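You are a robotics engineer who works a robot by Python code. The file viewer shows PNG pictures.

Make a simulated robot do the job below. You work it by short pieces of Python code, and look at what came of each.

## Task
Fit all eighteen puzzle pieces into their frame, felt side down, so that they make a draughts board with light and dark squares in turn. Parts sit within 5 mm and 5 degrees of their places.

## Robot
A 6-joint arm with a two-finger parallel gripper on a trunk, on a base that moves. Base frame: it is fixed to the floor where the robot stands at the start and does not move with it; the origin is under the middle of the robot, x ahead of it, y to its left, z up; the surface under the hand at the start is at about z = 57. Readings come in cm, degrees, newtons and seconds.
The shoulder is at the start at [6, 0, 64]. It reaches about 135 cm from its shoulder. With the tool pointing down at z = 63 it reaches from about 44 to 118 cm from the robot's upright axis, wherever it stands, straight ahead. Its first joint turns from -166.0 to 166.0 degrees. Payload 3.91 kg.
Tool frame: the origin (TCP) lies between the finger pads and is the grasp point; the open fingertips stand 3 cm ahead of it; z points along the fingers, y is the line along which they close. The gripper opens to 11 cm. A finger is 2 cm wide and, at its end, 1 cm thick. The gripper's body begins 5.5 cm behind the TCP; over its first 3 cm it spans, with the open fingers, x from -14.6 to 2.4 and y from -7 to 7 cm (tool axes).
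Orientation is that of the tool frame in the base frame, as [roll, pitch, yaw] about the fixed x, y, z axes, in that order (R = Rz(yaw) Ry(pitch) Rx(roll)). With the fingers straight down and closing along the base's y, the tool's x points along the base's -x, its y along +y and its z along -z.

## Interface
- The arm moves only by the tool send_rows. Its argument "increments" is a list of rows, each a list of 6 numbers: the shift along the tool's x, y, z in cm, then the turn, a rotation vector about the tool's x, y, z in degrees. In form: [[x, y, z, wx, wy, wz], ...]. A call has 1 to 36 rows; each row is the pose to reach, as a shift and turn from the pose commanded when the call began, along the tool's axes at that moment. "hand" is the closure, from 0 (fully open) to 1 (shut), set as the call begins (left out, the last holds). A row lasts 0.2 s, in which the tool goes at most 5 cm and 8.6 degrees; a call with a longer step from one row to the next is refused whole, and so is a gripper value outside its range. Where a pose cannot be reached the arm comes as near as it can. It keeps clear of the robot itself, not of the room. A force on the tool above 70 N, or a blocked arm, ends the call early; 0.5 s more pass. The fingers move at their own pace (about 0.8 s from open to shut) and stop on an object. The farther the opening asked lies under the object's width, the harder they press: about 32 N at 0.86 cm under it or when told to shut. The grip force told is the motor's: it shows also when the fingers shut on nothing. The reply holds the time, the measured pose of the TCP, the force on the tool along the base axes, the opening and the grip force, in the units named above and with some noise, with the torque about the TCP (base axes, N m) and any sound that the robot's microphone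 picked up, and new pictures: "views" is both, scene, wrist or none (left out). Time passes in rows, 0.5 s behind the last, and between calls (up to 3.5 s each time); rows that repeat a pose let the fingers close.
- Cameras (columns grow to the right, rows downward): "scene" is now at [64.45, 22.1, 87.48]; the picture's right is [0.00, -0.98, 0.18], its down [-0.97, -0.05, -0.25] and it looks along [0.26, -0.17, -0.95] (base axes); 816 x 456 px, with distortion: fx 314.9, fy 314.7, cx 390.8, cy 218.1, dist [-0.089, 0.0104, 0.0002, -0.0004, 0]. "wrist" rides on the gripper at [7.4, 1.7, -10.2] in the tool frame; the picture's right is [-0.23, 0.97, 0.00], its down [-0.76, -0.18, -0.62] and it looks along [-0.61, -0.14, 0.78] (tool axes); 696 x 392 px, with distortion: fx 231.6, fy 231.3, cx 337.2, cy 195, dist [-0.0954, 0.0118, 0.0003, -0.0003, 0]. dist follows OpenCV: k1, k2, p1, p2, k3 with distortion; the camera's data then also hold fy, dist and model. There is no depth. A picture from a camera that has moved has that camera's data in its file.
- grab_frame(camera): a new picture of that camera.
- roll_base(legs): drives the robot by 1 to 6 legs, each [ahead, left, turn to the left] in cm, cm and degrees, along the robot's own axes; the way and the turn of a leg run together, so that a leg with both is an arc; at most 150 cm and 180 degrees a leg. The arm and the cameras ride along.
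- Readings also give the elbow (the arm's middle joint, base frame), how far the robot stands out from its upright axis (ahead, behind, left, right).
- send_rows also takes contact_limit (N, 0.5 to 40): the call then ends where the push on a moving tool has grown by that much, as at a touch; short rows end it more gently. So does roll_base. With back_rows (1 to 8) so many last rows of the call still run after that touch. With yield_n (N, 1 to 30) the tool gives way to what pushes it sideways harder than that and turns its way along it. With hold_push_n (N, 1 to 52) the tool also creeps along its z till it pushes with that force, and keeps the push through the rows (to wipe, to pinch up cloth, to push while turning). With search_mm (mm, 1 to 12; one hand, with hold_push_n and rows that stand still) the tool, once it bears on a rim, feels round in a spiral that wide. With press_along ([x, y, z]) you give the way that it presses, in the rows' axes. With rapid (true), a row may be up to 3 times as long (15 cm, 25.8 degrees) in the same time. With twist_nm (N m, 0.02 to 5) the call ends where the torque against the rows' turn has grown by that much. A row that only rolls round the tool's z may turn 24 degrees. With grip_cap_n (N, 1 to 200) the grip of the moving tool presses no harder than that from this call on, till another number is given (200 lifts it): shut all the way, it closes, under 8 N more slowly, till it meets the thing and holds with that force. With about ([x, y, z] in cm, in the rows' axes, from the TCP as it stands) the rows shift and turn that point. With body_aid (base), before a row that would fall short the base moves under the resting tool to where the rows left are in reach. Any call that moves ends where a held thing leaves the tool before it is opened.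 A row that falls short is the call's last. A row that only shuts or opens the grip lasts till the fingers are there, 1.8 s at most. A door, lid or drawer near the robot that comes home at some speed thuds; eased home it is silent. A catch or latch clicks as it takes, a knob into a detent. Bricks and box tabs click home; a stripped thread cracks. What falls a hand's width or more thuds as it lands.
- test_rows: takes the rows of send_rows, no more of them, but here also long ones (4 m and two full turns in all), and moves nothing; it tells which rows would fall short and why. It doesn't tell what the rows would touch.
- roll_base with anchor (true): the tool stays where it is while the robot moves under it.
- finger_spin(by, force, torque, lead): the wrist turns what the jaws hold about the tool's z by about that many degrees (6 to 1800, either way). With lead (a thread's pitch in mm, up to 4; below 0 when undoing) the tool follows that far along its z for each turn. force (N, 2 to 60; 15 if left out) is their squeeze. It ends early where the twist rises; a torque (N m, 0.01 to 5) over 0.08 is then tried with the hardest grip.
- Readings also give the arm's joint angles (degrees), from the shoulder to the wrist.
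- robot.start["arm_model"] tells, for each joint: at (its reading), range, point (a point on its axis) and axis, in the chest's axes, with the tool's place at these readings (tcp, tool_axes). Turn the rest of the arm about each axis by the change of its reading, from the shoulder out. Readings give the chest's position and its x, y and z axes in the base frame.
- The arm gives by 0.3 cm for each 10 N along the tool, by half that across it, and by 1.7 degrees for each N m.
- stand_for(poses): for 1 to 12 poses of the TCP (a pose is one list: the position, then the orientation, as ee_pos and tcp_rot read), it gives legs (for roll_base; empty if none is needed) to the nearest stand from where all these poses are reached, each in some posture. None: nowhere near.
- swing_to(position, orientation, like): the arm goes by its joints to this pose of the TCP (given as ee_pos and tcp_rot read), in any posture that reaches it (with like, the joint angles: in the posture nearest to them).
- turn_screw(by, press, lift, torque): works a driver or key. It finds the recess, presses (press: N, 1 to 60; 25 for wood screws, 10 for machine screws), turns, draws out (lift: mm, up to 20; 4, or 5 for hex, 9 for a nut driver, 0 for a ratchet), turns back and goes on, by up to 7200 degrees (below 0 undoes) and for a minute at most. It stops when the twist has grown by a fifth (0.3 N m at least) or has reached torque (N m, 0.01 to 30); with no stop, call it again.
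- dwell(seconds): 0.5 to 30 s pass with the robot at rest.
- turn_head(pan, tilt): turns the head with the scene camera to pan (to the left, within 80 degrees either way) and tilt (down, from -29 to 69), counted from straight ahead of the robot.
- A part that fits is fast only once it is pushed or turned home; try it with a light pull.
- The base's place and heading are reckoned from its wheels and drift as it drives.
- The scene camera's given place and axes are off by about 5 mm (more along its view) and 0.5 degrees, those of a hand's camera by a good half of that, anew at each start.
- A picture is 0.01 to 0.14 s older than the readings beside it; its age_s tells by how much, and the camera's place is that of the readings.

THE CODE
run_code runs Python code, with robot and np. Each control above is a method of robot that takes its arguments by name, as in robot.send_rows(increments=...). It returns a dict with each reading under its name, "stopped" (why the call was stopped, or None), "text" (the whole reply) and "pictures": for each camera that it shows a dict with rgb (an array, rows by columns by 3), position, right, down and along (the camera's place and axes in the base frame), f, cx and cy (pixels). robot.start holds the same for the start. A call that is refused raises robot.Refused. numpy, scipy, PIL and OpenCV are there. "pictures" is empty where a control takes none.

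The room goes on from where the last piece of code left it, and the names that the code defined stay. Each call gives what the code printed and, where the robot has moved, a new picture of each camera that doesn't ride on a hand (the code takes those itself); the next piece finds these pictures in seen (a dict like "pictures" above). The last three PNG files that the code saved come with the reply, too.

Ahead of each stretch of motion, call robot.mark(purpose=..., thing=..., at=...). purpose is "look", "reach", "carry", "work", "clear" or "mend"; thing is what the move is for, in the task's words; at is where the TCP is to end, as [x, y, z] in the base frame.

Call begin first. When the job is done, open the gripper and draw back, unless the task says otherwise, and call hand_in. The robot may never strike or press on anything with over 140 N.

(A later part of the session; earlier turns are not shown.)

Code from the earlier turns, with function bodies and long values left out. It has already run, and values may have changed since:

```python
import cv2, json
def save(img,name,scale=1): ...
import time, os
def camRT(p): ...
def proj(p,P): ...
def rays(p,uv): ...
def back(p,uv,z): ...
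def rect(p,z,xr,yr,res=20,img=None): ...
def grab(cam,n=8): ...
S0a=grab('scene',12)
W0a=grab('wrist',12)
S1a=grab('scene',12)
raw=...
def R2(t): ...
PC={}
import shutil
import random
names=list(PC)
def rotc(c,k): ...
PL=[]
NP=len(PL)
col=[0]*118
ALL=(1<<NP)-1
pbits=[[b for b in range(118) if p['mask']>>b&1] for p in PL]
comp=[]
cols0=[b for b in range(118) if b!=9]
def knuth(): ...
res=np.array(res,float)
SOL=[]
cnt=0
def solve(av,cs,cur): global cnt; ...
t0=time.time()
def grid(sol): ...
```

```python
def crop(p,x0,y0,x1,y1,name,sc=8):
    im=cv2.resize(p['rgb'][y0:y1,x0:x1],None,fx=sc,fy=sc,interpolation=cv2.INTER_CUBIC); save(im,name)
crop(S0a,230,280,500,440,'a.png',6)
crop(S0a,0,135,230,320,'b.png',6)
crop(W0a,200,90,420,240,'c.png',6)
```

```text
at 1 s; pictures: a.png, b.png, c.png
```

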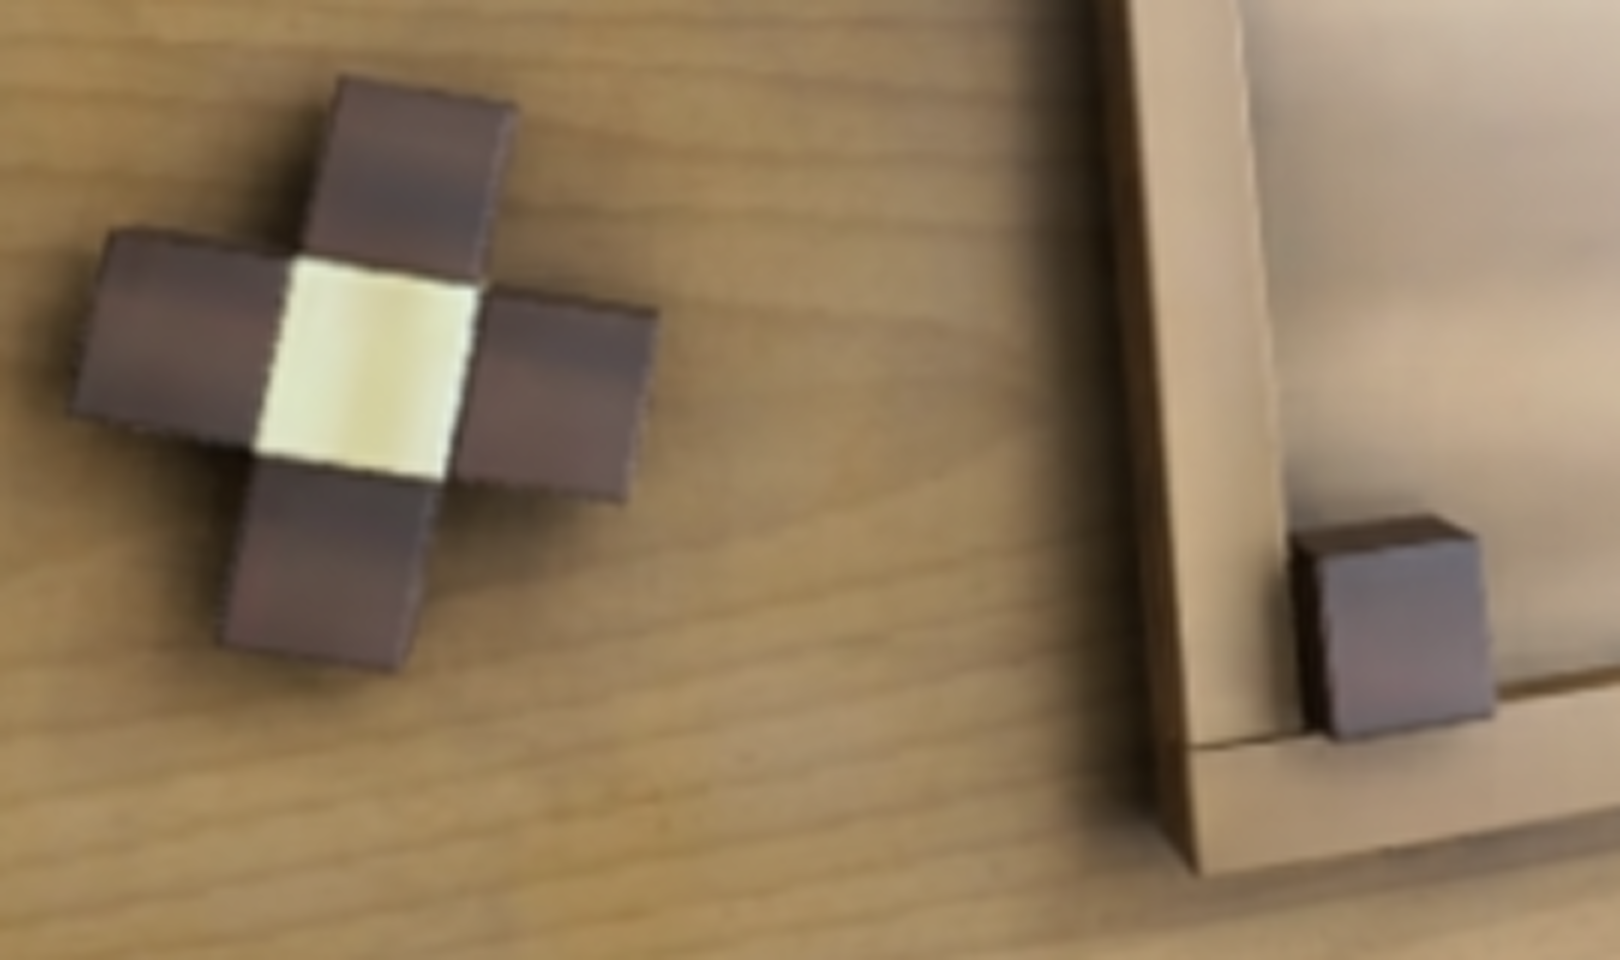

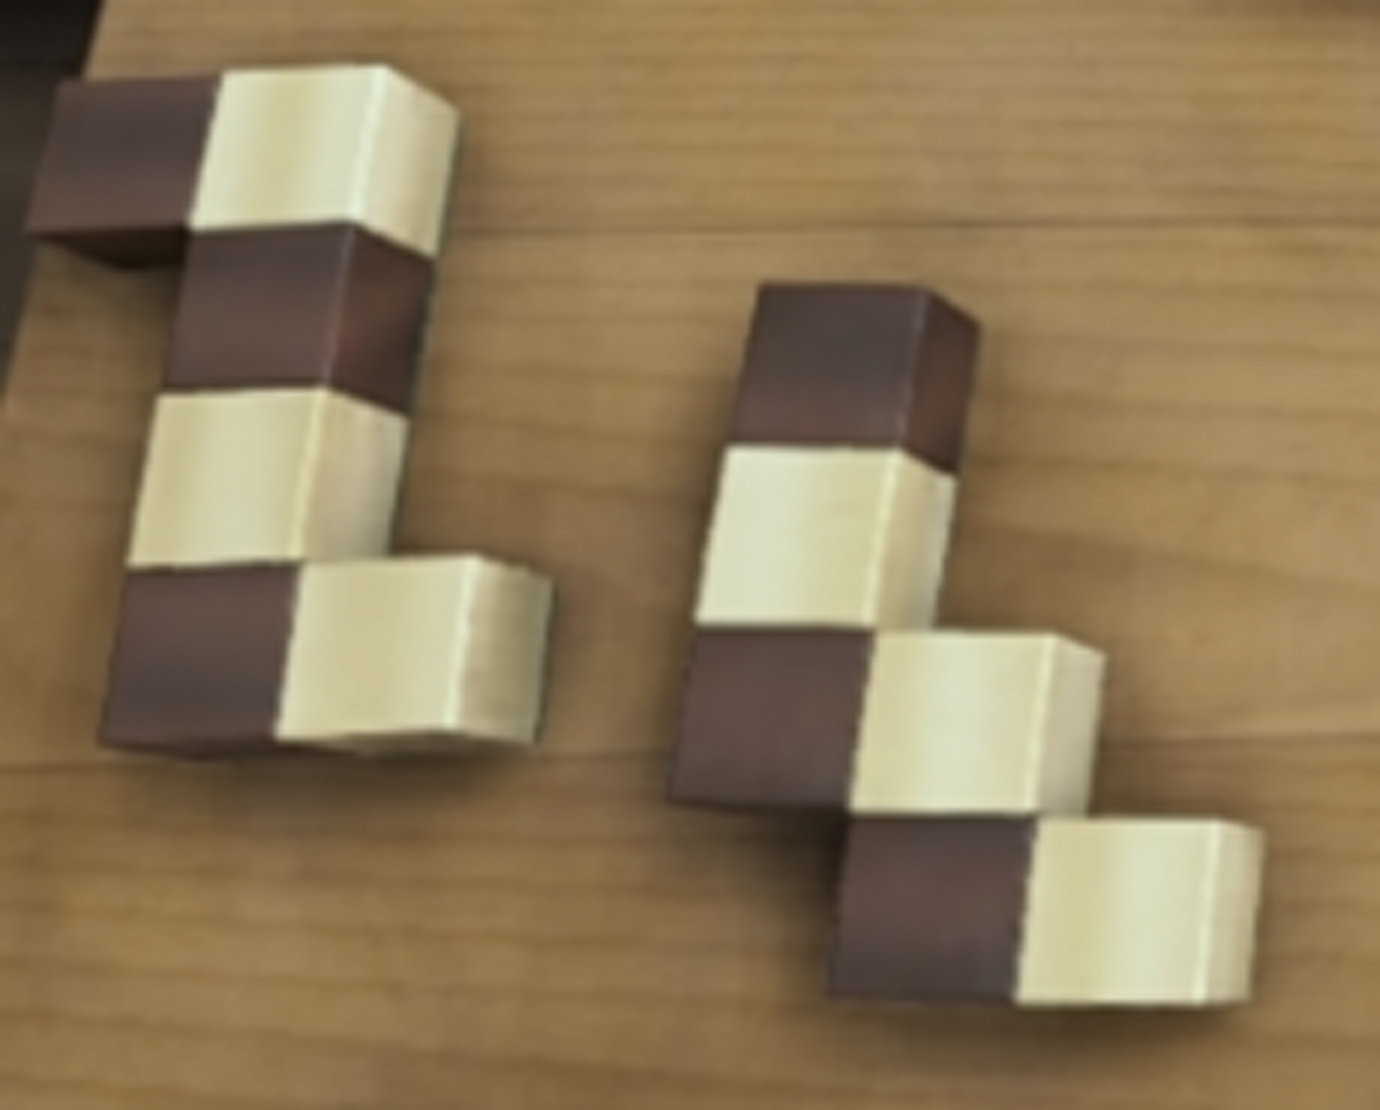

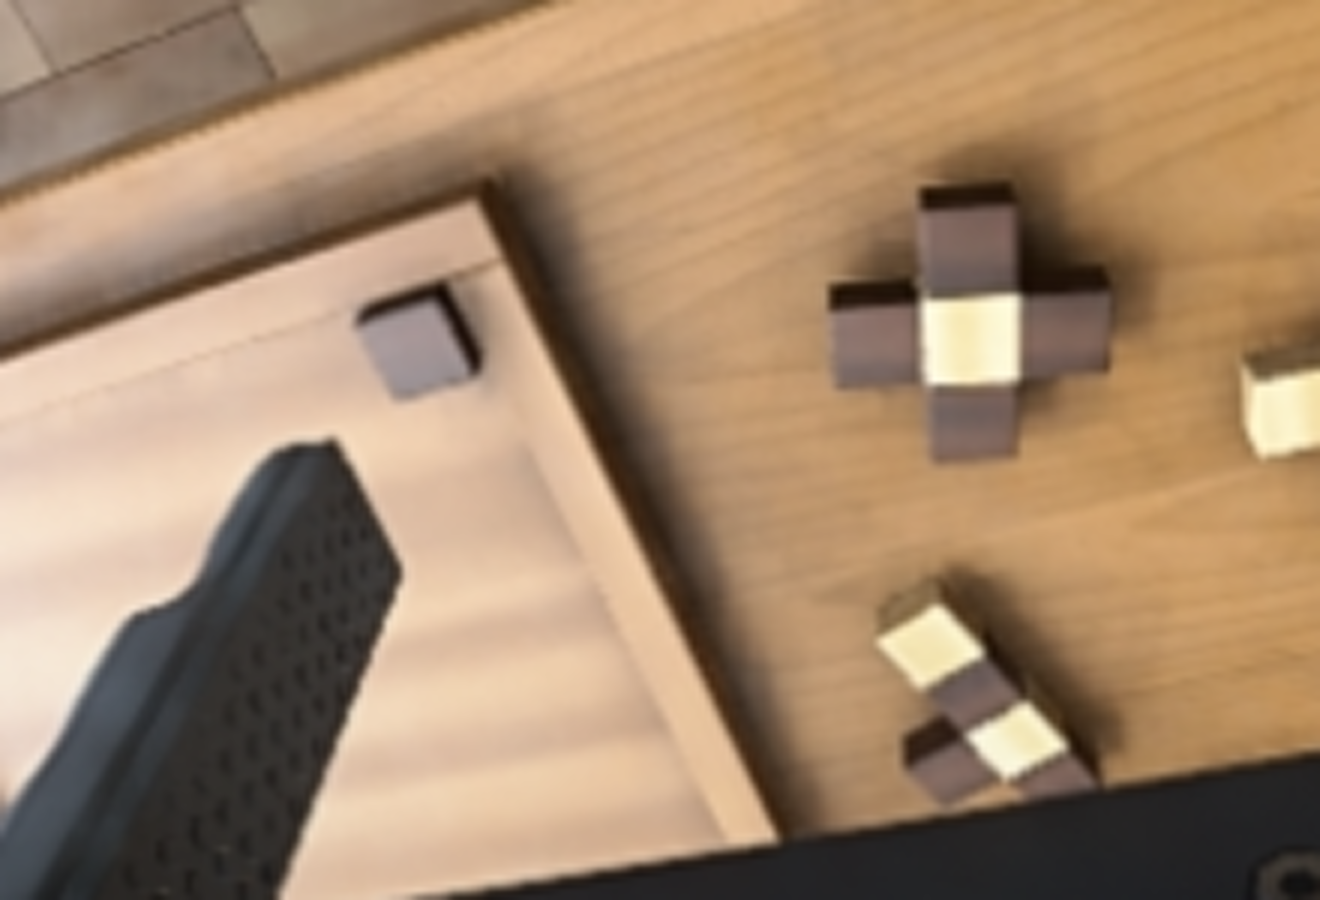

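```python
code = r'''
import numpy as np, cv2
from scipy.spatial.transform import Rotation as Rot
from scipy.ndimage import map_coordinates, gaussian_filter1d
import scipy.sparse as sp, scipy.sparse.linalg as spl
PR={}   # parameters (name -> float)
PRI={}  # priors name -> (mean, sigma)
def setp(k,v,sig=None):
    PR[k]=float(v)
    if sig is not None: PRI[k]=(float(v),float(sig))
GEO=['a','g','h','fw','fw2','fb','fh','ft','cu','cv']   # local geometry is linear in these
GI={k:i for i,k in enumerate(GEO)}
def lin(**kw):
    v=np.zeros(len(GEO))
    for k,x in kw.items(): v[GI[k]]=x
    return v
def gvec(): return np.array([PR[k] for k in GEO])
def piece_model(cells,dark,cen,x0=None,y0=None,z0=None):
    S={tuple(c):d for c,d in zip(cells.tolist(),dark)}
    x0=lin() if x0 is None else x0; y0=lin() if y0 is None else y0; z0=lin() if z0 is None else z0
    E=[];B=[];T=[]
    for (i,j),d in S.items():
        def co(sx,sy,top):
            ix=0 if (i+sx,j) in S else 1; iy=0 if (i,j+sy) in S else 1
            return np.array([x0+lin(a=i-cen[0]+sx/2,g=-sx*ix),y0+lin(a=j-cen[1]+sy/2,g=-sy*iy),z0+lin(h=top)])
        B.append((co(-1,-1,0),co(1,1,1)))
        for (dx,dy) in((1,0),(-1,0),(0,1),(0,-1)):
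            c1=(dx or -1,dy or -1); c2=(dx or 1,dy or 1)
            nb=(i+dx,j+dy) in S
            if nb:
                if not d: E.append((co(*c1,1),co(*c2,1))); T.append((0,d,dx,dy))
            else:
                E.append((co(*c1,1),co(*c2,1))); T.append((1,d,dx,dy))
                E.append((co(*c1,0),co(*c2,0))); T.append((2,d,dx,dy))
        for sx in(-1,1):
            for sy in(-1,1):
                nx=(i+sx,j) in S; ny=(i,j+sy) in S; nd=(i+sx,j+sy) in S
                if not nx and not ny: E.append((co(sx,sy,0),co(sx,sy,1))); T.append((3,d,sx,sy))
                elif nx!=ny and not nd and not d: E.append((co(sx,sy,0),co(sx,sy,1))); T.append((4,d,sx,sy))
    return dict(E=np.array(E),B=np.array(B),T=np.array(T,int))
def frame_model():
    E=[];B=[];T=[]
    def pt(sx,sy,o,z): return np.array([lin(fw=sx,fb=sx*o),lin(fw2=sy,fb=sy*o),z])
    zt=lin(fh=1); zb=lin(ft=1); z0=lin()
    for (dx,dy) in((1,0),(-1,0),(0,1),(0,-1)):
        c1=(dx or -1,dy or -1); c2=(dx or 1,dy or 1)
        E.append((pt(*c1,0,zt),pt(*c2,0,zt)));T.append((5,0,-dx,-dy))
        E.append((pt(*c1,1,zt),pt(*c2,1,zt)));T.append((6,0,dx,dy))
        E.append((pt(*c1,0,zb),pt(*c2,0,zb)));T.append((7,0,-dx,-dy))
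        E.append((pt(*c1,1,z0),pt(*c2,1,z0)));T.append((8,0,dx,dy))
    B.append((pt(-1,-1,1,z0),pt(1,1,1,zb)))
    B.append((np.array([lin(fw=1),lin(fw2=-1,fb=-1),z0]),pt(1,1,1,zt)))
    B.append((np.array([lin(fw=-1,fb=-1),lin(fw2=1),z0]),pt(1,1,1,zt)))
    B.append((pt(-1,-1,1,z0),np.array([lin(fw=-1),lin(fw2=1,fb=1),zt])))
    B.append((pt(-1,-1,1,z0),np.array([lin(fw=1,fb=1),lin(fw2=-1),zt])))
    c=piece_model(np.array([[0,0]]),[True],(0,0),lin(cu=1),lin(cv=1),lin(ft=1))
    return dict(E=np.concatenate([np.array(E),c['E']]),B=np.concatenate([np.array(B),c['B']]),T=np.concatenate([np.array(T,int),c['T']]))
MOD={}
def Rz(t): c,s=np.cos(t),np.sin(t); return np.array([[c,-s,0],[s,c,0],[0,0,1.]])
def rv(v): return Rot.from_rotvec(v).as_matrix()
def camRT0(p):
    R=np.array([p['right'],p['down'],p['along']],float)
    u,_,vt=np.linalg.svd(R); return u@vt,np.array(p['position'],float)
def pv(k,n=6): return np.array([PR[k+str(i)] for i in range(n)])
def campose(v):
    R,t=camRT0(v); m=pv(v['cam']+'_')
    t=t+R.T@m[:3]; R=rv(m[3:]).T@R
    if v['id']+'_0' in PR:
        e=pv(v['id']+'_'); t=t+e[:3]; R=R@rv(e[3:]).T
    return R,t
def prj(v,R,t,P):
    c=(P-t)@R.T; z=np.maximum(c[...,2],1e-3)
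    x=c[...,0]/z; y=c[...,1]/z
    k1,k2,p1,p2,k3=v['dist']; r2=x*x+y*y
    d=1+k1*r2+k2*r2*r2
    xd=x*d+2*p1*x*y+p2*(r2+2*x*x); yd=y*d+p1*(r2+2*y*y)+2*p2*x*y
    cm=v['cam']; fs=1+PR[cm+'_f']
    return np.stack([fs*v['f']*xd+v['cx']+PR[cm+'_cx'],fs*v['fy']*yd+v['cy']+PR[cm+'_cy']],-1)
# an object instance: key 'A.t' (table), 'A.b' (board), 'A.h' (hand), 'fr'
def objpose(key,v):
    kind=key.split('.')[-1][0]
    if kind=='h':
        e=pv(key); Rh,th=v['hand']
        return Rh@np.diag([-1.,1,-1])@rv([e[4],e[5],0])@Rz(e[2]),th+Rh@(np.array([-e[0],e[1],-e[3]]))
    e=pv(key,3)
    z=PR['zt']+(PR['ft'] if kind=='b' else 0)
    if key+'3' in PR:
        e=pv(key); return rv([e[4],e[5],0])@Rz(e[2]),np.array([e[0],e[1],z+e[3]])
    return Rz(e[2]),np.array([e[0],e[1],z])
def objparams(key):
    kind=key.split('.')[-1][0]
    n=6 if key+'3' in PR else 3
    return [key+str(i) for i in range(n)]+([] if kind=='h' else ['zt'])+(['ft'] if kind=='b' else [])
def mod(key): return MOD[key.split('.')[0]]
def hit(o,P,lo,hi,eps=0.02):
    d=P-o; L=np.linalg.norm(d,axis=1); d=d/L[:,None]; inv=1/np.where(np.abs(d)<1e-9,1e-9,d)
    t1=(lo[None]+eps-o)*inv[:,None]; t2=(hi[None]-eps-o)*inv[:,None]
    tn=np.minimum(t1,t2).max(2); tf=np.maximum(t1,t2).min(2)
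    return ((tn<tf)&(tn<L[:,None]-0.01)&(tf>0)).any(1)
def handboxes(v):
    w=v['width']/2
    lo=[[-1.15,w-.03,-5.5],[-1.15,-w-1.2,-5.5],[-1.6,w-.03,-5.5],[-1.6,-w-2.2,-5.5],[-2.8,-7.3,-14]]
    hi=[[1.15,w+1.2,3.1],[1.15,-w+.03,3.1],[1.6,w+2.2,0.8],[1.6,-w+.03,0.8],[2.8,7.3,-5.2]]
    return np.array(lo),np.array(hi)
def samples(v,step=4.0):
    R,t=campose(v); gv=gvec(); H,W=v['rgb'].shape[:2]
    out=[]; poses={k:objpose(k,v) for k in v['objs']}
    for oi,k in enumerate(v['objs']):
        m=mod(k); Ro,to=poses[k]; Ew=(m['E']@gv)@Ro.T+to
        for e in range(len(Ew)):
            if len(m['T'][e]) and m['T'][e][0]>=5: ss=np.linspace(0,1,41)[1:-1]+0.001; 
            else:
                if ((Ew[e]-t)@R[2]).min()<1: continue
                uv=prj(v,R,t,Ew[e]); Lp=np.linalg.norm(uv[1]-uv[0])
                if Lp<8 or uv[:,0].max()<0 or uv[:,0].min()>W or uv[:,1].max()<0 or uv[:,1].min()>H: continue
                n=int(np.clip((Lp-7)/step+1,1,10)); mg=3.5/Lp
                ss=mg+(1-2*mg)*(np.arange(n)+.5)/n
            Cf=m['E'][e][0][None]*(1-ss)[:,None,None]+m['E'][e][1][None]*ss[:,None,None]
            d=Ew[e][1]-Ew[e][0]; d/=np.linalg.norm(d)
            out.append((Cf,(Cf@gv)@Ro.T+to,np.tile(d,(len(ss),1)),np.full(len(ss),oi),np.tile(m['T'][e],(len(ss),1)),np.full(len(ss),oi*1000+e)))
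    Cf,P,D,oi,T,eid=[np.concatenate(x) for x in zip(*out)]
    c=(P-t)@R.T; uv=prj(v,R,t,P)
    ok=(c[:,2]>1)&(np.hypot(c[:,0],c[:,1])<2.3*c[:,2])&(uv[:,0]>5)&(uv[:,0]<W-6)&(uv[:,1]>5)&(uv[:,1]<H-6)
    Cf,P,D,oi,T,eid,uv=[x[ok] for x in(Cf,P,D,oi,T,eid,uv)]
    vis=np.ones(len(P),bool)
    for k in v['objs']:
        Ro,to=poses[k]; Bx=mod(k)['B']@gv; idx=np.where(vis)[0]
        vis[idx]=~hit((t-to)@Ro,(P[idx]-to)@Ro,Bx[:,0],Bx[:,1],0.004)
    Rh,th=v['hand']; lo,hi=handboxes(v)
    vis&=~hit((t-th)@Rh,(P-th)@Rh,lo,hi,0.0)
    if v['cam'] in MASK: vis&=~MASK[v['cam']][uv[:,1].astype(int),uv[:,0].astype(int)]
    Cf,P,D,oi,T,eid,uv=[x[vis] for x in(Cf,P,D,oi,T,eid,uv)]
    tg=prj(v,R,t,P+0.02*D)-uv; tg/=np.linalg.norm(tg,axis=1)[:,None]
    nr=np.c_[-tg[:,1],tg[:,0]]
    # is the adjoining side face seen?
    side=np.zeros(len(P))
    for j,k in enumerate(v['objs']):
        m=oi==j; nw=np.c_[T[m,2],T[m,3],np.zeros(m.sum())]@poses[k][0].T
        side[m]=((t-P[m])*nw).sum(1)>0
    return dict(C=Cf,P=P,oi=oi,T=T,eid=eid,uv=uv,tg=tg,nr=nr,side=side)
MASK={}
def measure(v,rng=3.0,minc=9.0,sep=3.0):
    s=samples(v); uv,tg,nr=s['uv'],s['tg'],s['nr']
    if 'co' not in v:
        from scipy.ndimage import spline_filter
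        v['co']=[spline_filter(v['img'][...,c],3,output=np.float32) for c in range(3)]
    ds=0.25; so=np.arange(-rng-2,rng+2.01,ds); to=np.array([-1.5,-.5,.5,1.5])
    Q=uv[:,None,None]+so[None,:,None,None]*nr[:,None,None]+to[None,None,:,None]*tg[:,None,None]
    pr=np.stack([map_coordinates(c,[Q[...,1],Q[...,0]],order=3,prefilter=False,mode='nearest').mean(2) for c in v['co']],-1)
    gr=gaussian_filter1d(pr,0.5/ds,axis=1,order=1,mode='nearest')/ds
    gm=np.linalg.norm(gr,axis=2)/np.sqrt(3)
    pk=np.zeros_like(gm,bool); pk[:,1:-1]=(gm[:,1:-1]>gm[:,:-2])&(gm[:,1:-1]>=gm[:,2:]); pk&=np.abs(so)<=rng
    sc=gm*pk*np.exp(-.5*(so/(0.7*rng))**2); i=np.clip(sc.argmax(1),1,len(so)-2); n=np.arange(len(i))
    y0,y1,y2=gm[n,i-1],gm[n,i],gm[n,i+1]
    off=so[i]+ds*0.5*(y0-y2)/np.minimum(y0-2*y1+y2,-1e-6)
    ok=(sc.max(1)>0)&(y1>minc)
    # drop samples with another model edge close by
    from scipy.spatial import cKDTree
    prs=cKDTree(uv).query_pairs(sep+3.5,output_type='ndarray'); near=np.zeros(len(uv),bool)
    if len(prs):
        a,b=prs.T; dd=uv[b]-uv[a]
        par=np.abs((tg[a]*tg[b]).sum(1))>0.85; dif=s['eid'][a]!=s['eid'][b]
        dn=np.abs((dd*nr[a]).sum(1)); dt=np.abs((dd*tg[a]).sum(1))
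        bad=par&dif&(dn<sep)&(dt<3.4); near[a[bad]]=True; near[b[bad]]=True
    ok&=~near
    ty=s['T'][:,0]
    sig=np.array([.12,.2,.6,.3,.2,.2,.2,.5,.7])[ty]
    sig=np.where((ty==1)&(s['side']>0),.45,sig)
    sig=np.hypot(sig,2.5/np.maximum(y1,1))
    s.update(m=uv+off[:,None]*nr,con=y1,sg=np.sign(gr[n,i].sum(1)),sig=sig,off=off)
    v['ms']={k:x[ok] for k,x in s.items()}; v['all']=s
    return v['ms']
def resid(v,jac=None):
    m=v['ms']; gv=gvec(); R,t=campose(v); Lc=m['C']@gv; P=np.empty_like(Lc); po={}
    for j,k in enumerate(v['objs']):
        i=np.where(m['oi']==j)[0]
        if len(i): Ro,to=objpose(k,v); P[i]=Lc[i]@Ro.T+to; po[k]=(i,Ro,to)
    bk=v['cam']+'_b'; bf=m['sg']*np.minimum(m['con']/50,1.5)
    def f(R,t,P): return ((prj(v,R,t,P)-m['m'])*m['nr']).sum(1)-PR[bk]*bf
    r=f(R,t,P)
    if jac is None: return r
    J={}; ep=1e-5
    dP=np.stack([(f(R,t,P+ep*e)-r)/ep for e in np.eye(3)],1)
    def add(k,i,val):
        if k not in J: J[k]=np.zeros(len(r))
        J[k][i]+=val
    for k in [v['cam']+'_'+str(i) for i in list(range(6))+['f','cx','cy','b']]+[v['id']+'_'+str(i) for i in range(6)]:
        if k in jac:
            PR[k]+=ep; J[k]=(f(*campose(v),P)-r)/ep; PR[k]-=ep
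    for key,(i,Ro,to) in po.items():
        for k in objparams(key):
            if k in jac:
                PR[k]+=ep; R2_,t2=objpose(key,v); PR[k]-=ep
                add(k,i,((Lc[i]@(R2_-Ro).T+t2-to)*dP[i]).sum(1)/ep)
        dl=dP[i]@Ro
        for k in GEO:
            if k in jac: add(k,i,(m['C'][i][:,:,GI[k]]*dl).sum(1))
    return r,J
COV={}
def fit(views,free,it=4,c=2.0,cov=False):
    free=[k for k in free if k in PR]; ix={k:i for i,k in enumerate(free)}; n=len(free)
    for _ in range(it):
        A=np.zeros((n,n)); b=np.zeros(n)
        for v in views:
            if len(v['ms']['m'])==0: continue
            r,J=resid(v,ix)
            if not J: continue
            sg=v['ms']['sig']*v.get('infl',1); w=1/sg**2/(1+(r/sg/c)**2)
            ks=list(J); Jm=np.stack([J[k] for k in ks],1); ii=[ix[k] for k in ks]
            A[np.ix_(ii,ii)]+=Jm.T@(Jm*w[:,None]); b[ii]+=Jm.T@(w*r)
        for k in free:
            if k in PRI: mu,sg=PRI[k]; A[ix[k],ix[k]]+=1/sg**2; b[ix[k]]+=(PR[k]-mu)/sg**2
        A+=np.eye(n)*1e-2
        d=-np.linalg.solve(A,b)
        for k in free: PR[k]+=d[ix[k]]
    if cov:
        sd=np.sqrt(np.diag(np.linalg.inv(A)))
        for k in free: COV[k]=sd[ix[k]]
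def overlay(v,name,box=None,sc=2,pts=True):
    from PIL import Image
    im=v['rgb']; H,W=im.shape[:2]; x0,y0,x1,y1=box or (0,0,W,H)
    im=cv2.resize(im[y0:y1,x0:x1],None,fx=sc,fy=sc,interpolation=cv2.INTER_CUBIC)
    s=samples(v)
    def q(u): return tuple(np.round(((u-[x0,y0]+.5)*sc-.5)*16).astype(int).tolist())
    for u,t in zip(s['uv'],s['tg']): cv2.line(im,q(u-t),q(u+t),(255,0,0),1,cv2.LINE_AA,4)
    if pts and 'ms' in v:
        for u in v['ms']['m']: cv2.circle(im,q(u),16,(0,255,0),-1,cv2.LINE_AA,4)
    Image.fromarray(im).save(name)
'''
open('vis.py','w').write(code); exec(code)
for k in names: MOD[k]=piece_model(PC[k]['cells'],PC[k]['dark'],PC[k]['cen'])
MOD['fr']=frame_model()
for k,v in dict(a=2.6,g=0.03,h=2.6,fw=13.1,fw2=13.1,fb=1.7,fh=1.8,ft=.5,cu=-11.7,cv=11.7,zt=57).items(): setp(k,v)
for cm,sg in(('scene',.5),('wrist',.3)):
    for i in range(3): setp(f'{cm}_{i}',0,sg); setp(f'{cm}_{i+3}',0,np.radians(sg))
    setp(cm+'_f',0,.002); setp(cm+'_cx',0,.5); setp(cm+'_cy',0,.5); setp(cm+'_b',0,.3)
for k in names:
    for i in range(3): setp(f'{k}.t{i}',PC[k]['pose'][i])
c4=back(S0a,[[423,128],[619,138],[673,358],[447,403]],58.8); print(c4, np.linalg.norm(c4-np.roll(c4,1,0),axis=1))
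setp('fr0',c4[:,0].mean());setp('fr1',c4[:,1].mean());setp('fr2',np.radians(3.5))
H0=(Rot.from_euler('xyz',[-179.85,-0.05,-180],degrees=True).as_matrix(),np.array([51.22,23.51,82.79]))
VW=[]
for i,v in enumerate((S0a,W0a,S1a)):
    v.update(id=f'v{i}',hand=H0,width=11.0,objs=['fr']+[k+'.t' for k in names]); VW.append(v)
wn=grab('wrist',1); print(wn['position'],wn['right'],wn['along'])
overlay(S0a,'a.png'); overlay(W0a,'b.png')
```

```text
[[ 82.41450524  13.47411432  58.8       ]
 [ 84.41010355 -12.95423317  58.8       ]
 [ 57.64461388 -15.01886337  58.8       ]
 [ 55.67609463  11.93783927  58.8       ]] [26.78250816 26.50358398 26.84500205 27.02848286]
[43.64 25.3  92.93] [ 0.2264  0.974  -0.0013] [ 0.6056 -0.1418 -0.783 ]
at 1 s; pictures: a.png, b.png
```

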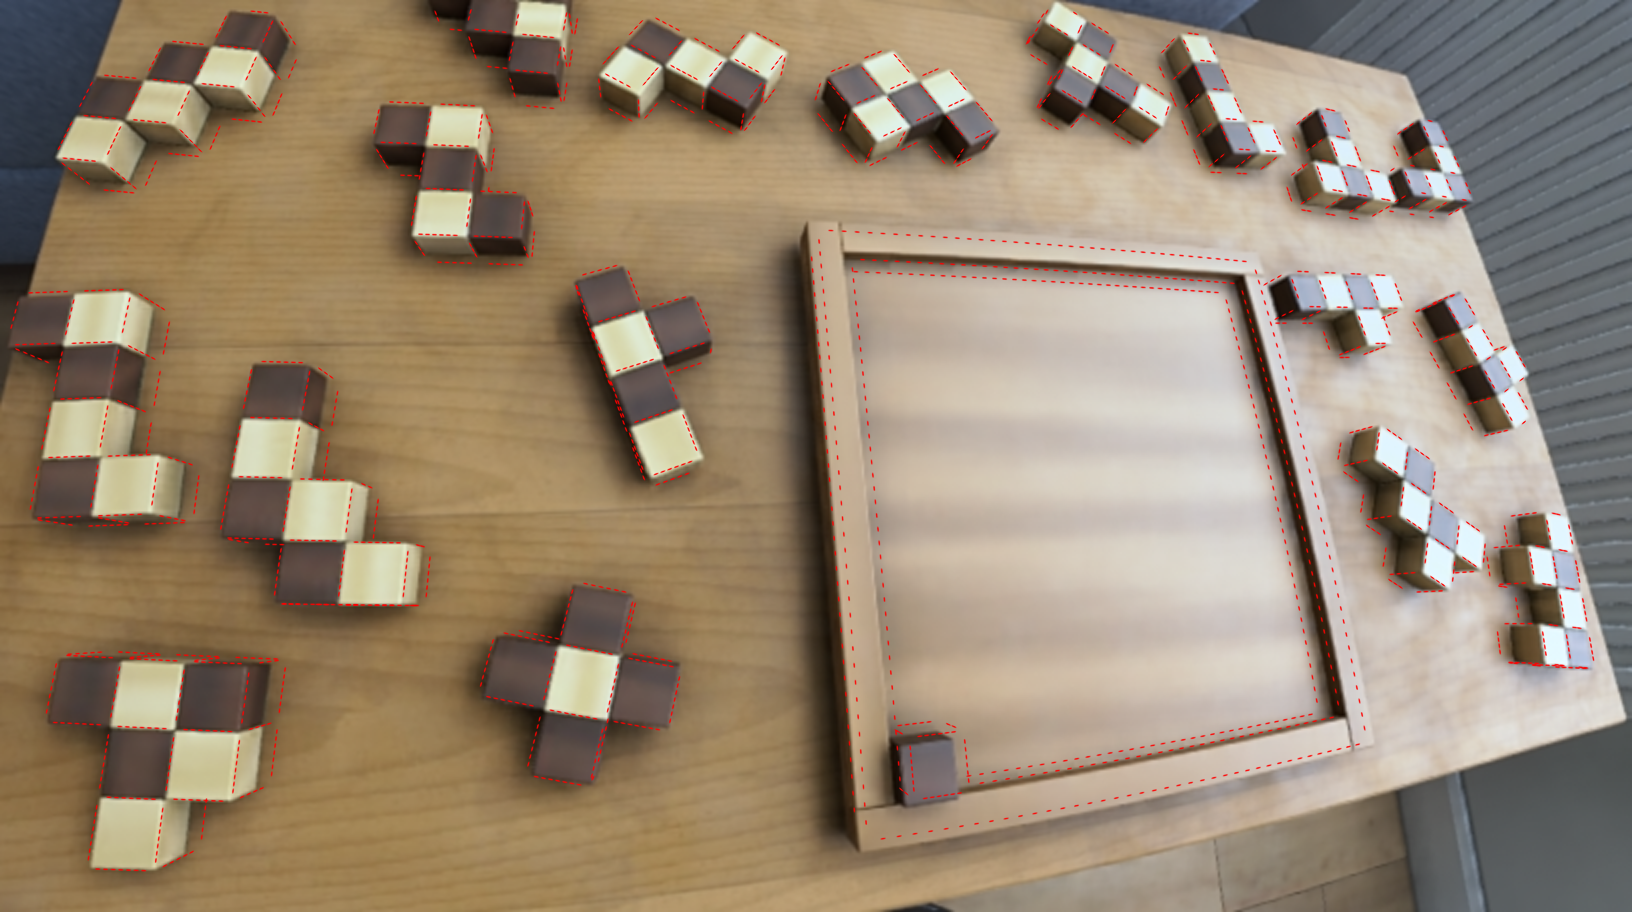

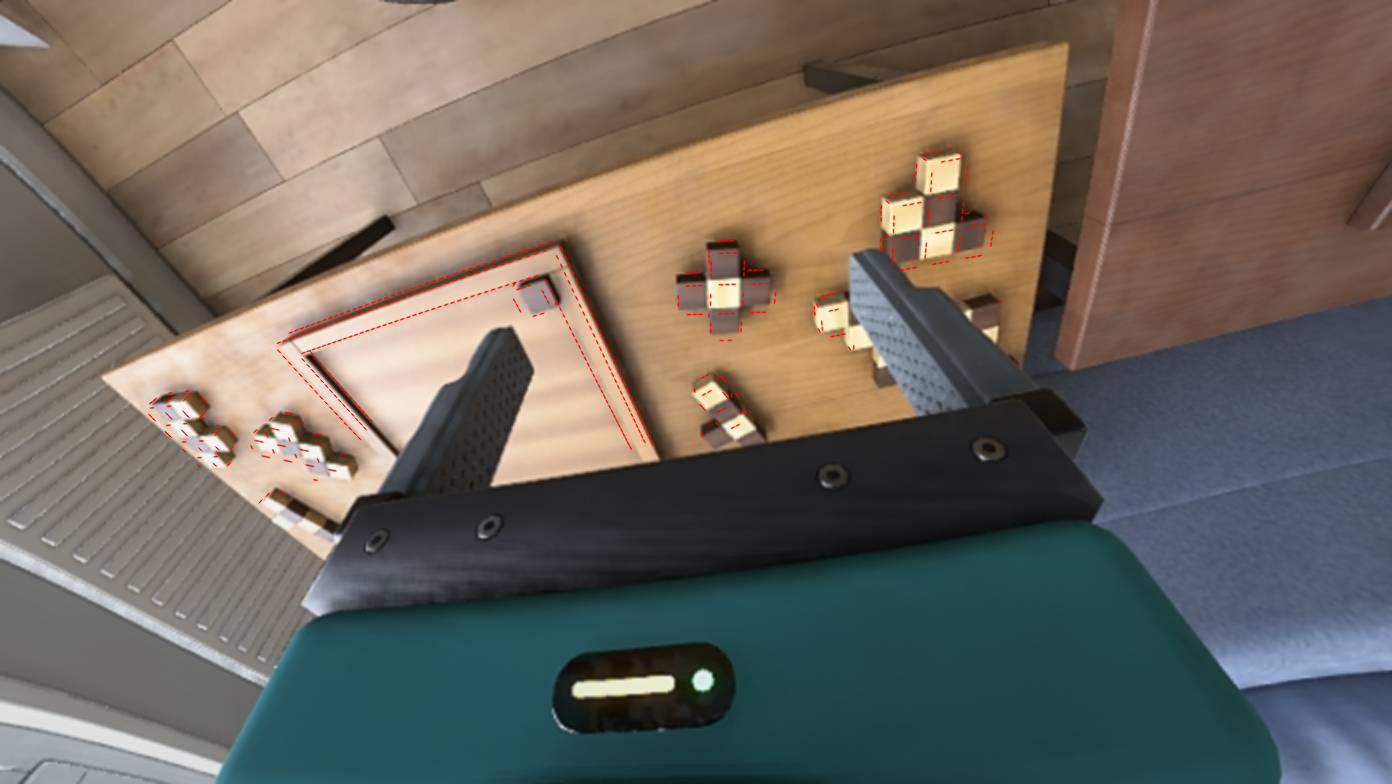

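```python
mk=np.zeros((392,696),np.uint8)
cv2.fillPoly(mk,[np.array([[100,392],[146,300],[174,245],[505,194],[520,190],[546,210],[556,250],[645,380],[645,392]])],1)
MASK['wrist']=mk>0
for k,v in dict(h=2.0,zt=57.5,fw=13.4,fw2=13.4,fb=2.0,fh=1.4,ft=.4,cu=-12.0,cv=12.0).items(): setp(k,v)
for v in VW:
    for i in range(3): setp(f"{v['id']}_{i}",0,.02); setp(f"{v['id']}_{i+3}",0,np.radians(.05))
pcs=[f'{k}.t{i}' for k in names for i in range(3)]
camp=[f'{c}_{i}' for c in('scene','wrist') for i in range(6)]
vwp=lambda vs:[f"{v['id']}_{i}" for v in vs for i in range(6)]
def only(v,types):
    m=np.isin(v['ms']['T'][:,0],types); v['ms']={k:x[m] for k,x in v['ms'].items()}
PRI['zt']=(57.3,1.0)
for rng in (4,3,2):
    for v in (S0a,S1a): measure(v,rng,minc=20); only(v,[0])
    fit([S0a,S1a],pcs+camp[:6]+['a','scene_b']+vwp(VW))
    print([np.std(resid(v)).round(3) for v in (S0a,S1a)],PR['a'])
for rng in (4,3,2):
    for v in VW: measure(v,rng,minc=20); only(v,[0])
    fit(VW,pcs+camp+['a','scene_b','wrist_b','zt']+vwp(VW))
    print([np.std(resid(v)).round(3) for v in VW],PR['a'],PR['zt'])
print(pv('scene_').round(4),pv('wrist_').round(4))
overlay(S0a,'a.png'); overlay(W0a,'b.png',(40,50,520,290),3)
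```

```text
[np.float64(0.131), np.float64(0.124)] 2.545167743523778
[np.float64(0.133), np.float64(0.127)] 2.54482175452383
[np.float64(0.136), np.float64(0.128)] 2.5449976592231174
[np.float64(0.135), np.float64(0.134), np.float64(0.128)] 2.54449368547593 57.49749891963107
[np.float64(0.136), np.float64(0.138), np.float64(0.128)] 2.54432173724597 57.49737559179541
[np.float64(0.137), np.float64(0.137), np.float64(0.128)] 2.544214710366288 57.49785403300408
[-0.0448  0.1658  0.4612 -0.007  -0.0046  0.    ] [ 0.0396  0.1403 -0.1482 -0.0015  0.0032  0.003 ]
at 1 s; pictures: a.png, b.png
```

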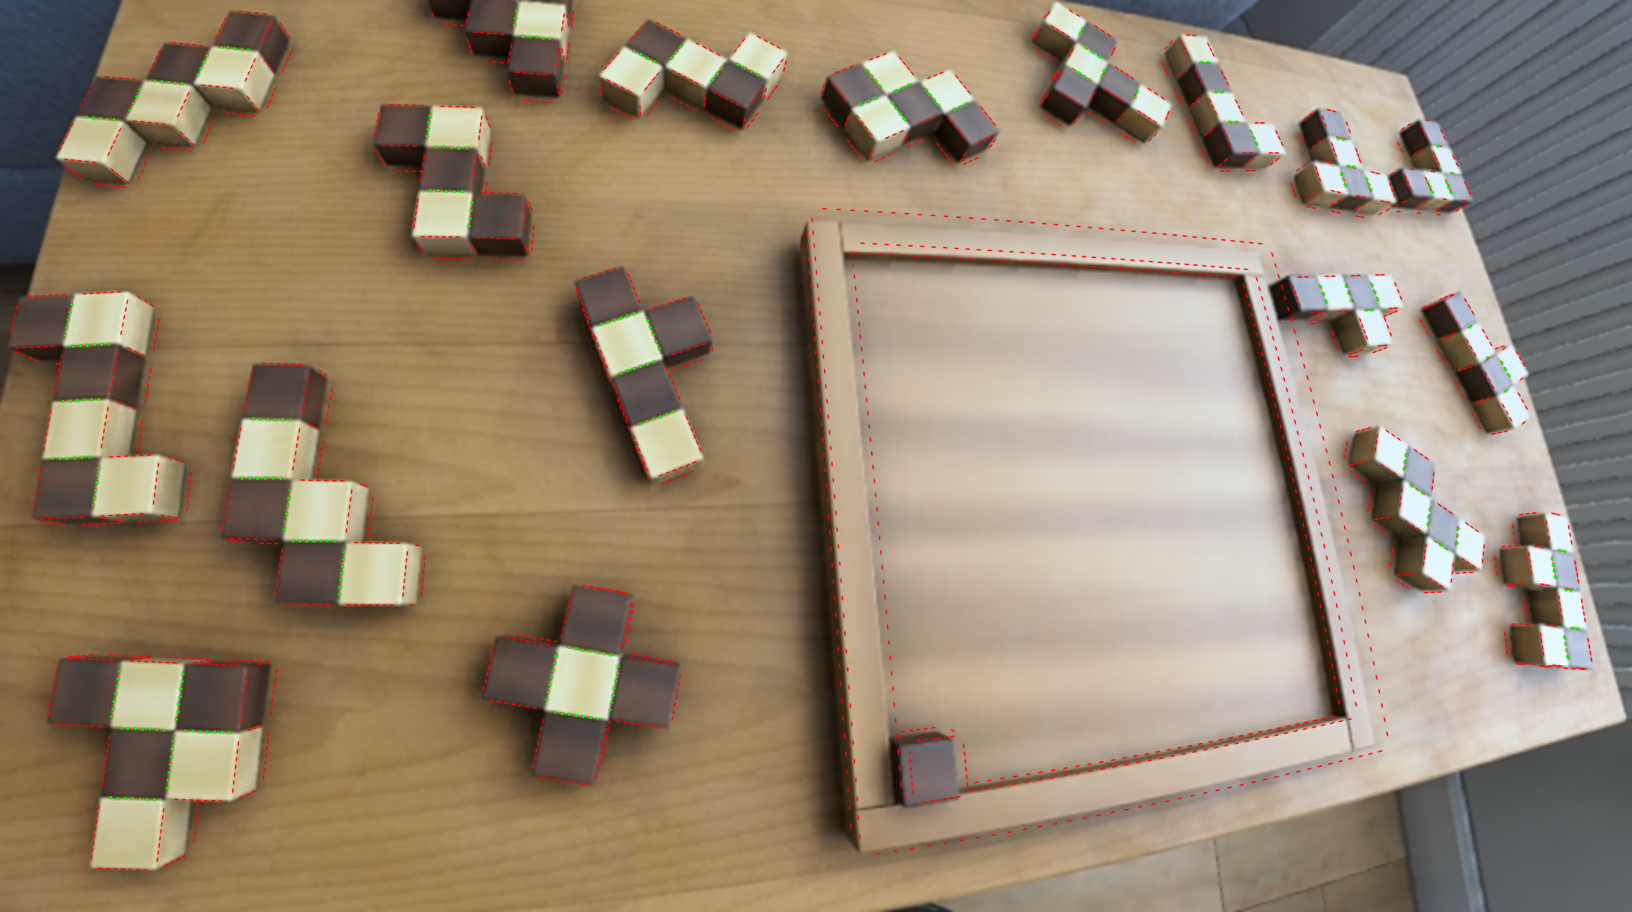

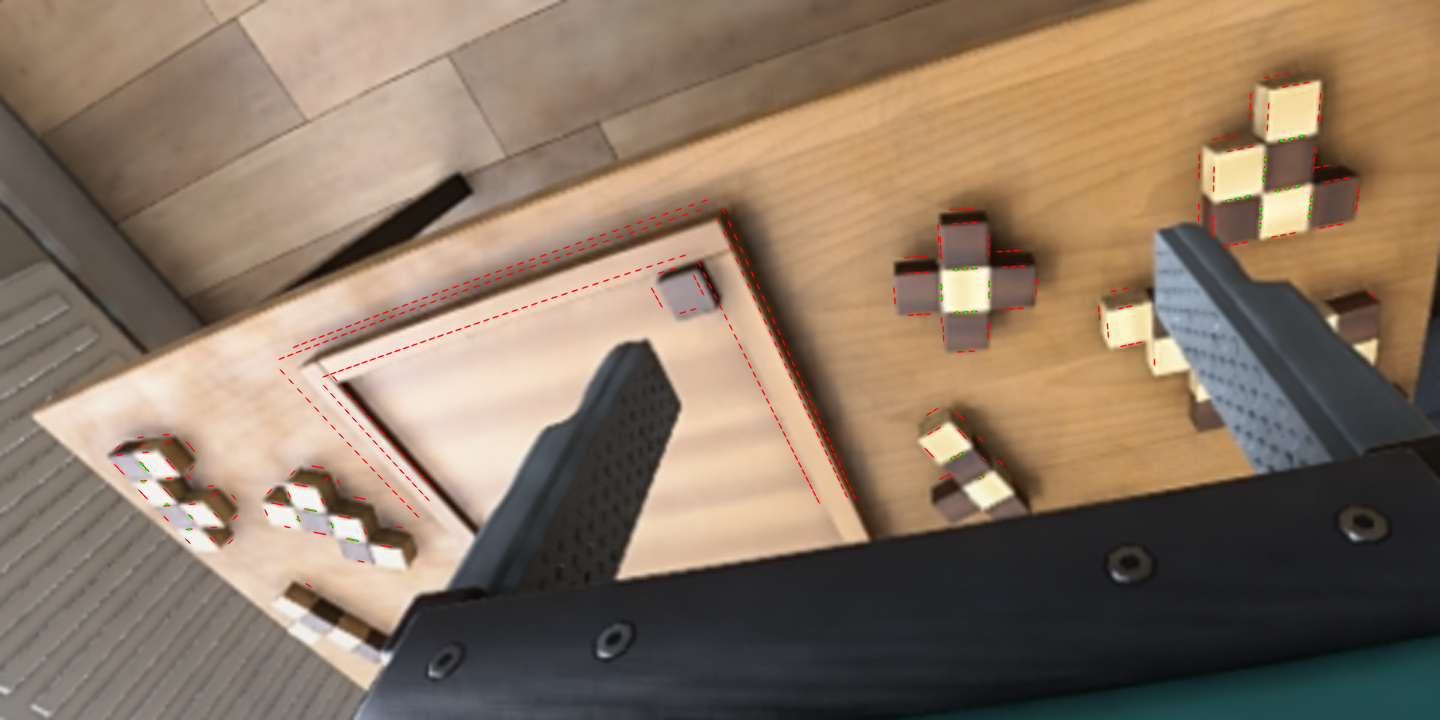

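```python
def bk(v,uv,z):
    R,t=campose(v); return back(dict(v,R=R,t=t),uv,z)
c4=bk(S0a,[[422.5,127.5],[618,138.5],[672.5,358],[447,402]],58.9); print(c4, np.linalg.norm(c4-np.roll(c4,1,0),axis=1))
setp('fr0',c4[:,0].mean());setp('fr1',c4[:,1].mean());setp('fr2',np.radians(3.8))
for k,v in dict(fw=13.0,fw2=13.0,fb=1.7,fh=1.4,ft=.4,cu=-11.6,cv=11.6,h=1.9,zt=57.6).items(): setp(k,v)
frp=['fr0','fr1','fr2','fw','fw2','fb','fh','ft','cu','cv']
for rng in (5,4,3,2,2,1.5):
    for v in VW: measure(v,rng)
    fit(VW,pcs+camp+frp+['a','g','h','scene_b','wrist_b','zt']+vwp(VW),cov=True)
    print([np.std(resid(v)).round(3) for v in VW],{k:round(PR[k],3) for k in frp+['a','g','h','zt','scene_b','wrist_b']})
print({k:round(COV[k],3) for k in frp+['a','g','h','zt']})
print(pv('scene_').round(4),pv('wrist_').round(4))
for ty in range(9):
    for sd in(0,1):
        rr=np.concatenate([resid(v)[(v['ms']['T'][:,0]==ty)&(v['ms']['side']==sd)] for v in VW])
        if len(rr): print(ty,sd,len(rr),np.std(rr).round(3))
overlay(S0a,'a.png',(380,90,720,440),4); overlay(W0a,'b.png',(40,50,520,290),3)
```

```text
[[ 81.76743241  13.84553759  58.9       ]
 [ 83.45603738 -11.59165166  58.9       ]
 [ 57.5795141  -13.89848846  58.9       ]
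 [ 55.70201328  12.24773416  58.9       ]] [26.11434568 25.49317524 25.97914458 26.21354549]
[np.float64(0.908), np.float64(0.959), np.float64(1.183)] {'fr0': np.float64(69.625), 'fr1': np.float64(0.441), 'fr2': np.float64(0.069), 'fw': np.float64(12.875), 'fw2': np.float64(12.875), 'fb': np.float64(1.681), 'fh': np.float64(1.776), 'ft': np.float64(0.947), 'cu': np.float64(-11.58), 'cv': np.float64(11.528), 'a': np.float64(2.553), 'g': np.float64(0.051), 'h': np.float64(1.642), 'zt': np.float64(57.716), 'scene_b': np.float64(-0.049), 'wrist_b': np.float64(0.029)}
[np.float64(0.491), np.float64(1.267), np.float64(0.575)] {'fr0': np.float64(69.603), 'fr1': np.float64(0.537), 'fr2': np.float64(0.069), 'fw': np.float64(12.824), 'fw2': np.float64(12.826), 'fb': np.float64(1.677), 'fh': np.float64(1.929), 'ft': np.float64(1.128), 'cu': np.float64(-11.526), 'cv': np.float64(11.494), 'a': np.float64(2.556), 'g': np.float64(0.051), 'h': np.float64(1.645), 'zt': np.float64(57.679), 'scene_b': np.float64(-0.051), 'wrist_b': np.float64(0.017)}
[np.float64(0.364), np.float64(0.82), np.float64(0.387)] {'fr0': np.float64(69.59), 'fr1': np.float64(0.542), 'fr2': np.float64(0.069), 'fw': np.float64(12.82), 'fw2': np.float64(12.826), 'fb': np.float64(1.678), 'fh': np.float64(1.961), 'ft': np.float64(1.155), 'cu': np.float64(-11.523), 'cv': np.float64(11.494), 'a': np.float64(2.558), 'g': np.float64(0.051), 'h': np.float64(1.651), 'zt': np.float64(57.653), 'scene_b': np.float64(-0.05), 'wrist_b': np.float64(0.027)}
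[np.float64(0.33), np.float64(0.318), np.float64(0.337)] {'fr0': np.float64(69.596), 'fr1': np.float64(0.54), 'fr2': np.float64(0.069), 'fw': np.float64(12.819), 'fw2': np.float64(12.825), 'fb': np.float64(1.677), 'fh': np.float64(1.95), 'ft': np.float64(1.145), 'cu': np.float64(-11.522), 'cv': np.float64(11.492), 'a': np.float64(2.557), 'g': np.float64(0.051), 'h': np.float64(1.651), 'zt': np.float64(57.669), 'scene_b': np.float64(-0.049), 'wrist_b': np.float64(0.032)}
[np.float64(0.327), np.float64(0.278), np.float64(0.336)] {'fr0': np.float64(69.597), 'fr1': np.float64(0.541), 'fr2': np.float64(0.069), 'fw': np.float64(12.819), 'fw2': np.float64(12.824), 'fb': np.float64(1.677), 'fh': np.float64(1.948), 'ft': np.float64(1.143), 'cu': np.float64(-11.522), 'cv': np.float64(11.492), 'a': np.float64(2.556), 'g': np.float64(0.051), 'h': np.float64(1.65), 'zt': np.float64(57.671), 'scene_b': np.float64(-0.049), 'wrist_b': np.float64(0.031)}
[np.float64(0.318), np.float64(0.23), np.float64(0.32)] {'fr0': np.float64(69.598), 'fr1': np.float64(0.54), 'fr2': np.float64(0.069), 'fw': np.float64(12.82), 'fw2': np.float64(12.825), 'fb': np.float64(1.677), 'fh': np.float64(1.948), 'ft': np.float64(1.142), 'cu': np.float64(-11.523), 'cv': np.float64(11.493), 'a': np.float64(2.557), 'g': np.float64(0.051), 'h': np.float64(1.65), 'zt': np.float64(57.669), 'scene_b': np.float64(-0.049), 'wrist_b': np.float64(0.032)}
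{'fr0': np.float64(0.363), 'fr1': np.float64(0.475), 'fr2': np.float64(0.003), 'fw': np.float64(0.208), 'fw2': np.float64(0.208), 'fb': np.float64(0.027), 'fh': np.float64(0.036), 'ft': np.float64(0.026), 'cu': np.float64(0.187), 'cv': np.float64(0.187), 'a': np.float64(0.042), 'g': np.float64(0.001), 'h': np.float64(0.027), 'zt': np.float64(0.607)}
[-5.300e-03  1.395e-01  4.906e-01 -8.700e-03 -4.300e-03 -1.000e-04] [-0.0026  0.1581 -0.2301  0.001   0.0027  0.0023]
0 0 349 0.138
0 1 259 0.162
1 0 748 0.312
1 1 587 0.273
2 1 513 0.448
3 0 23 0.444
3 1 98 0.367
4 0 10 0.097
4 1 53 0.248
5 0 97 0.25
5 1 162 0.107
6 0 124 0.256
6 1 134 0.073
7 1 164 0.16
8 1 58 0.128
at 1 s; pictures: a.png, b.png
```

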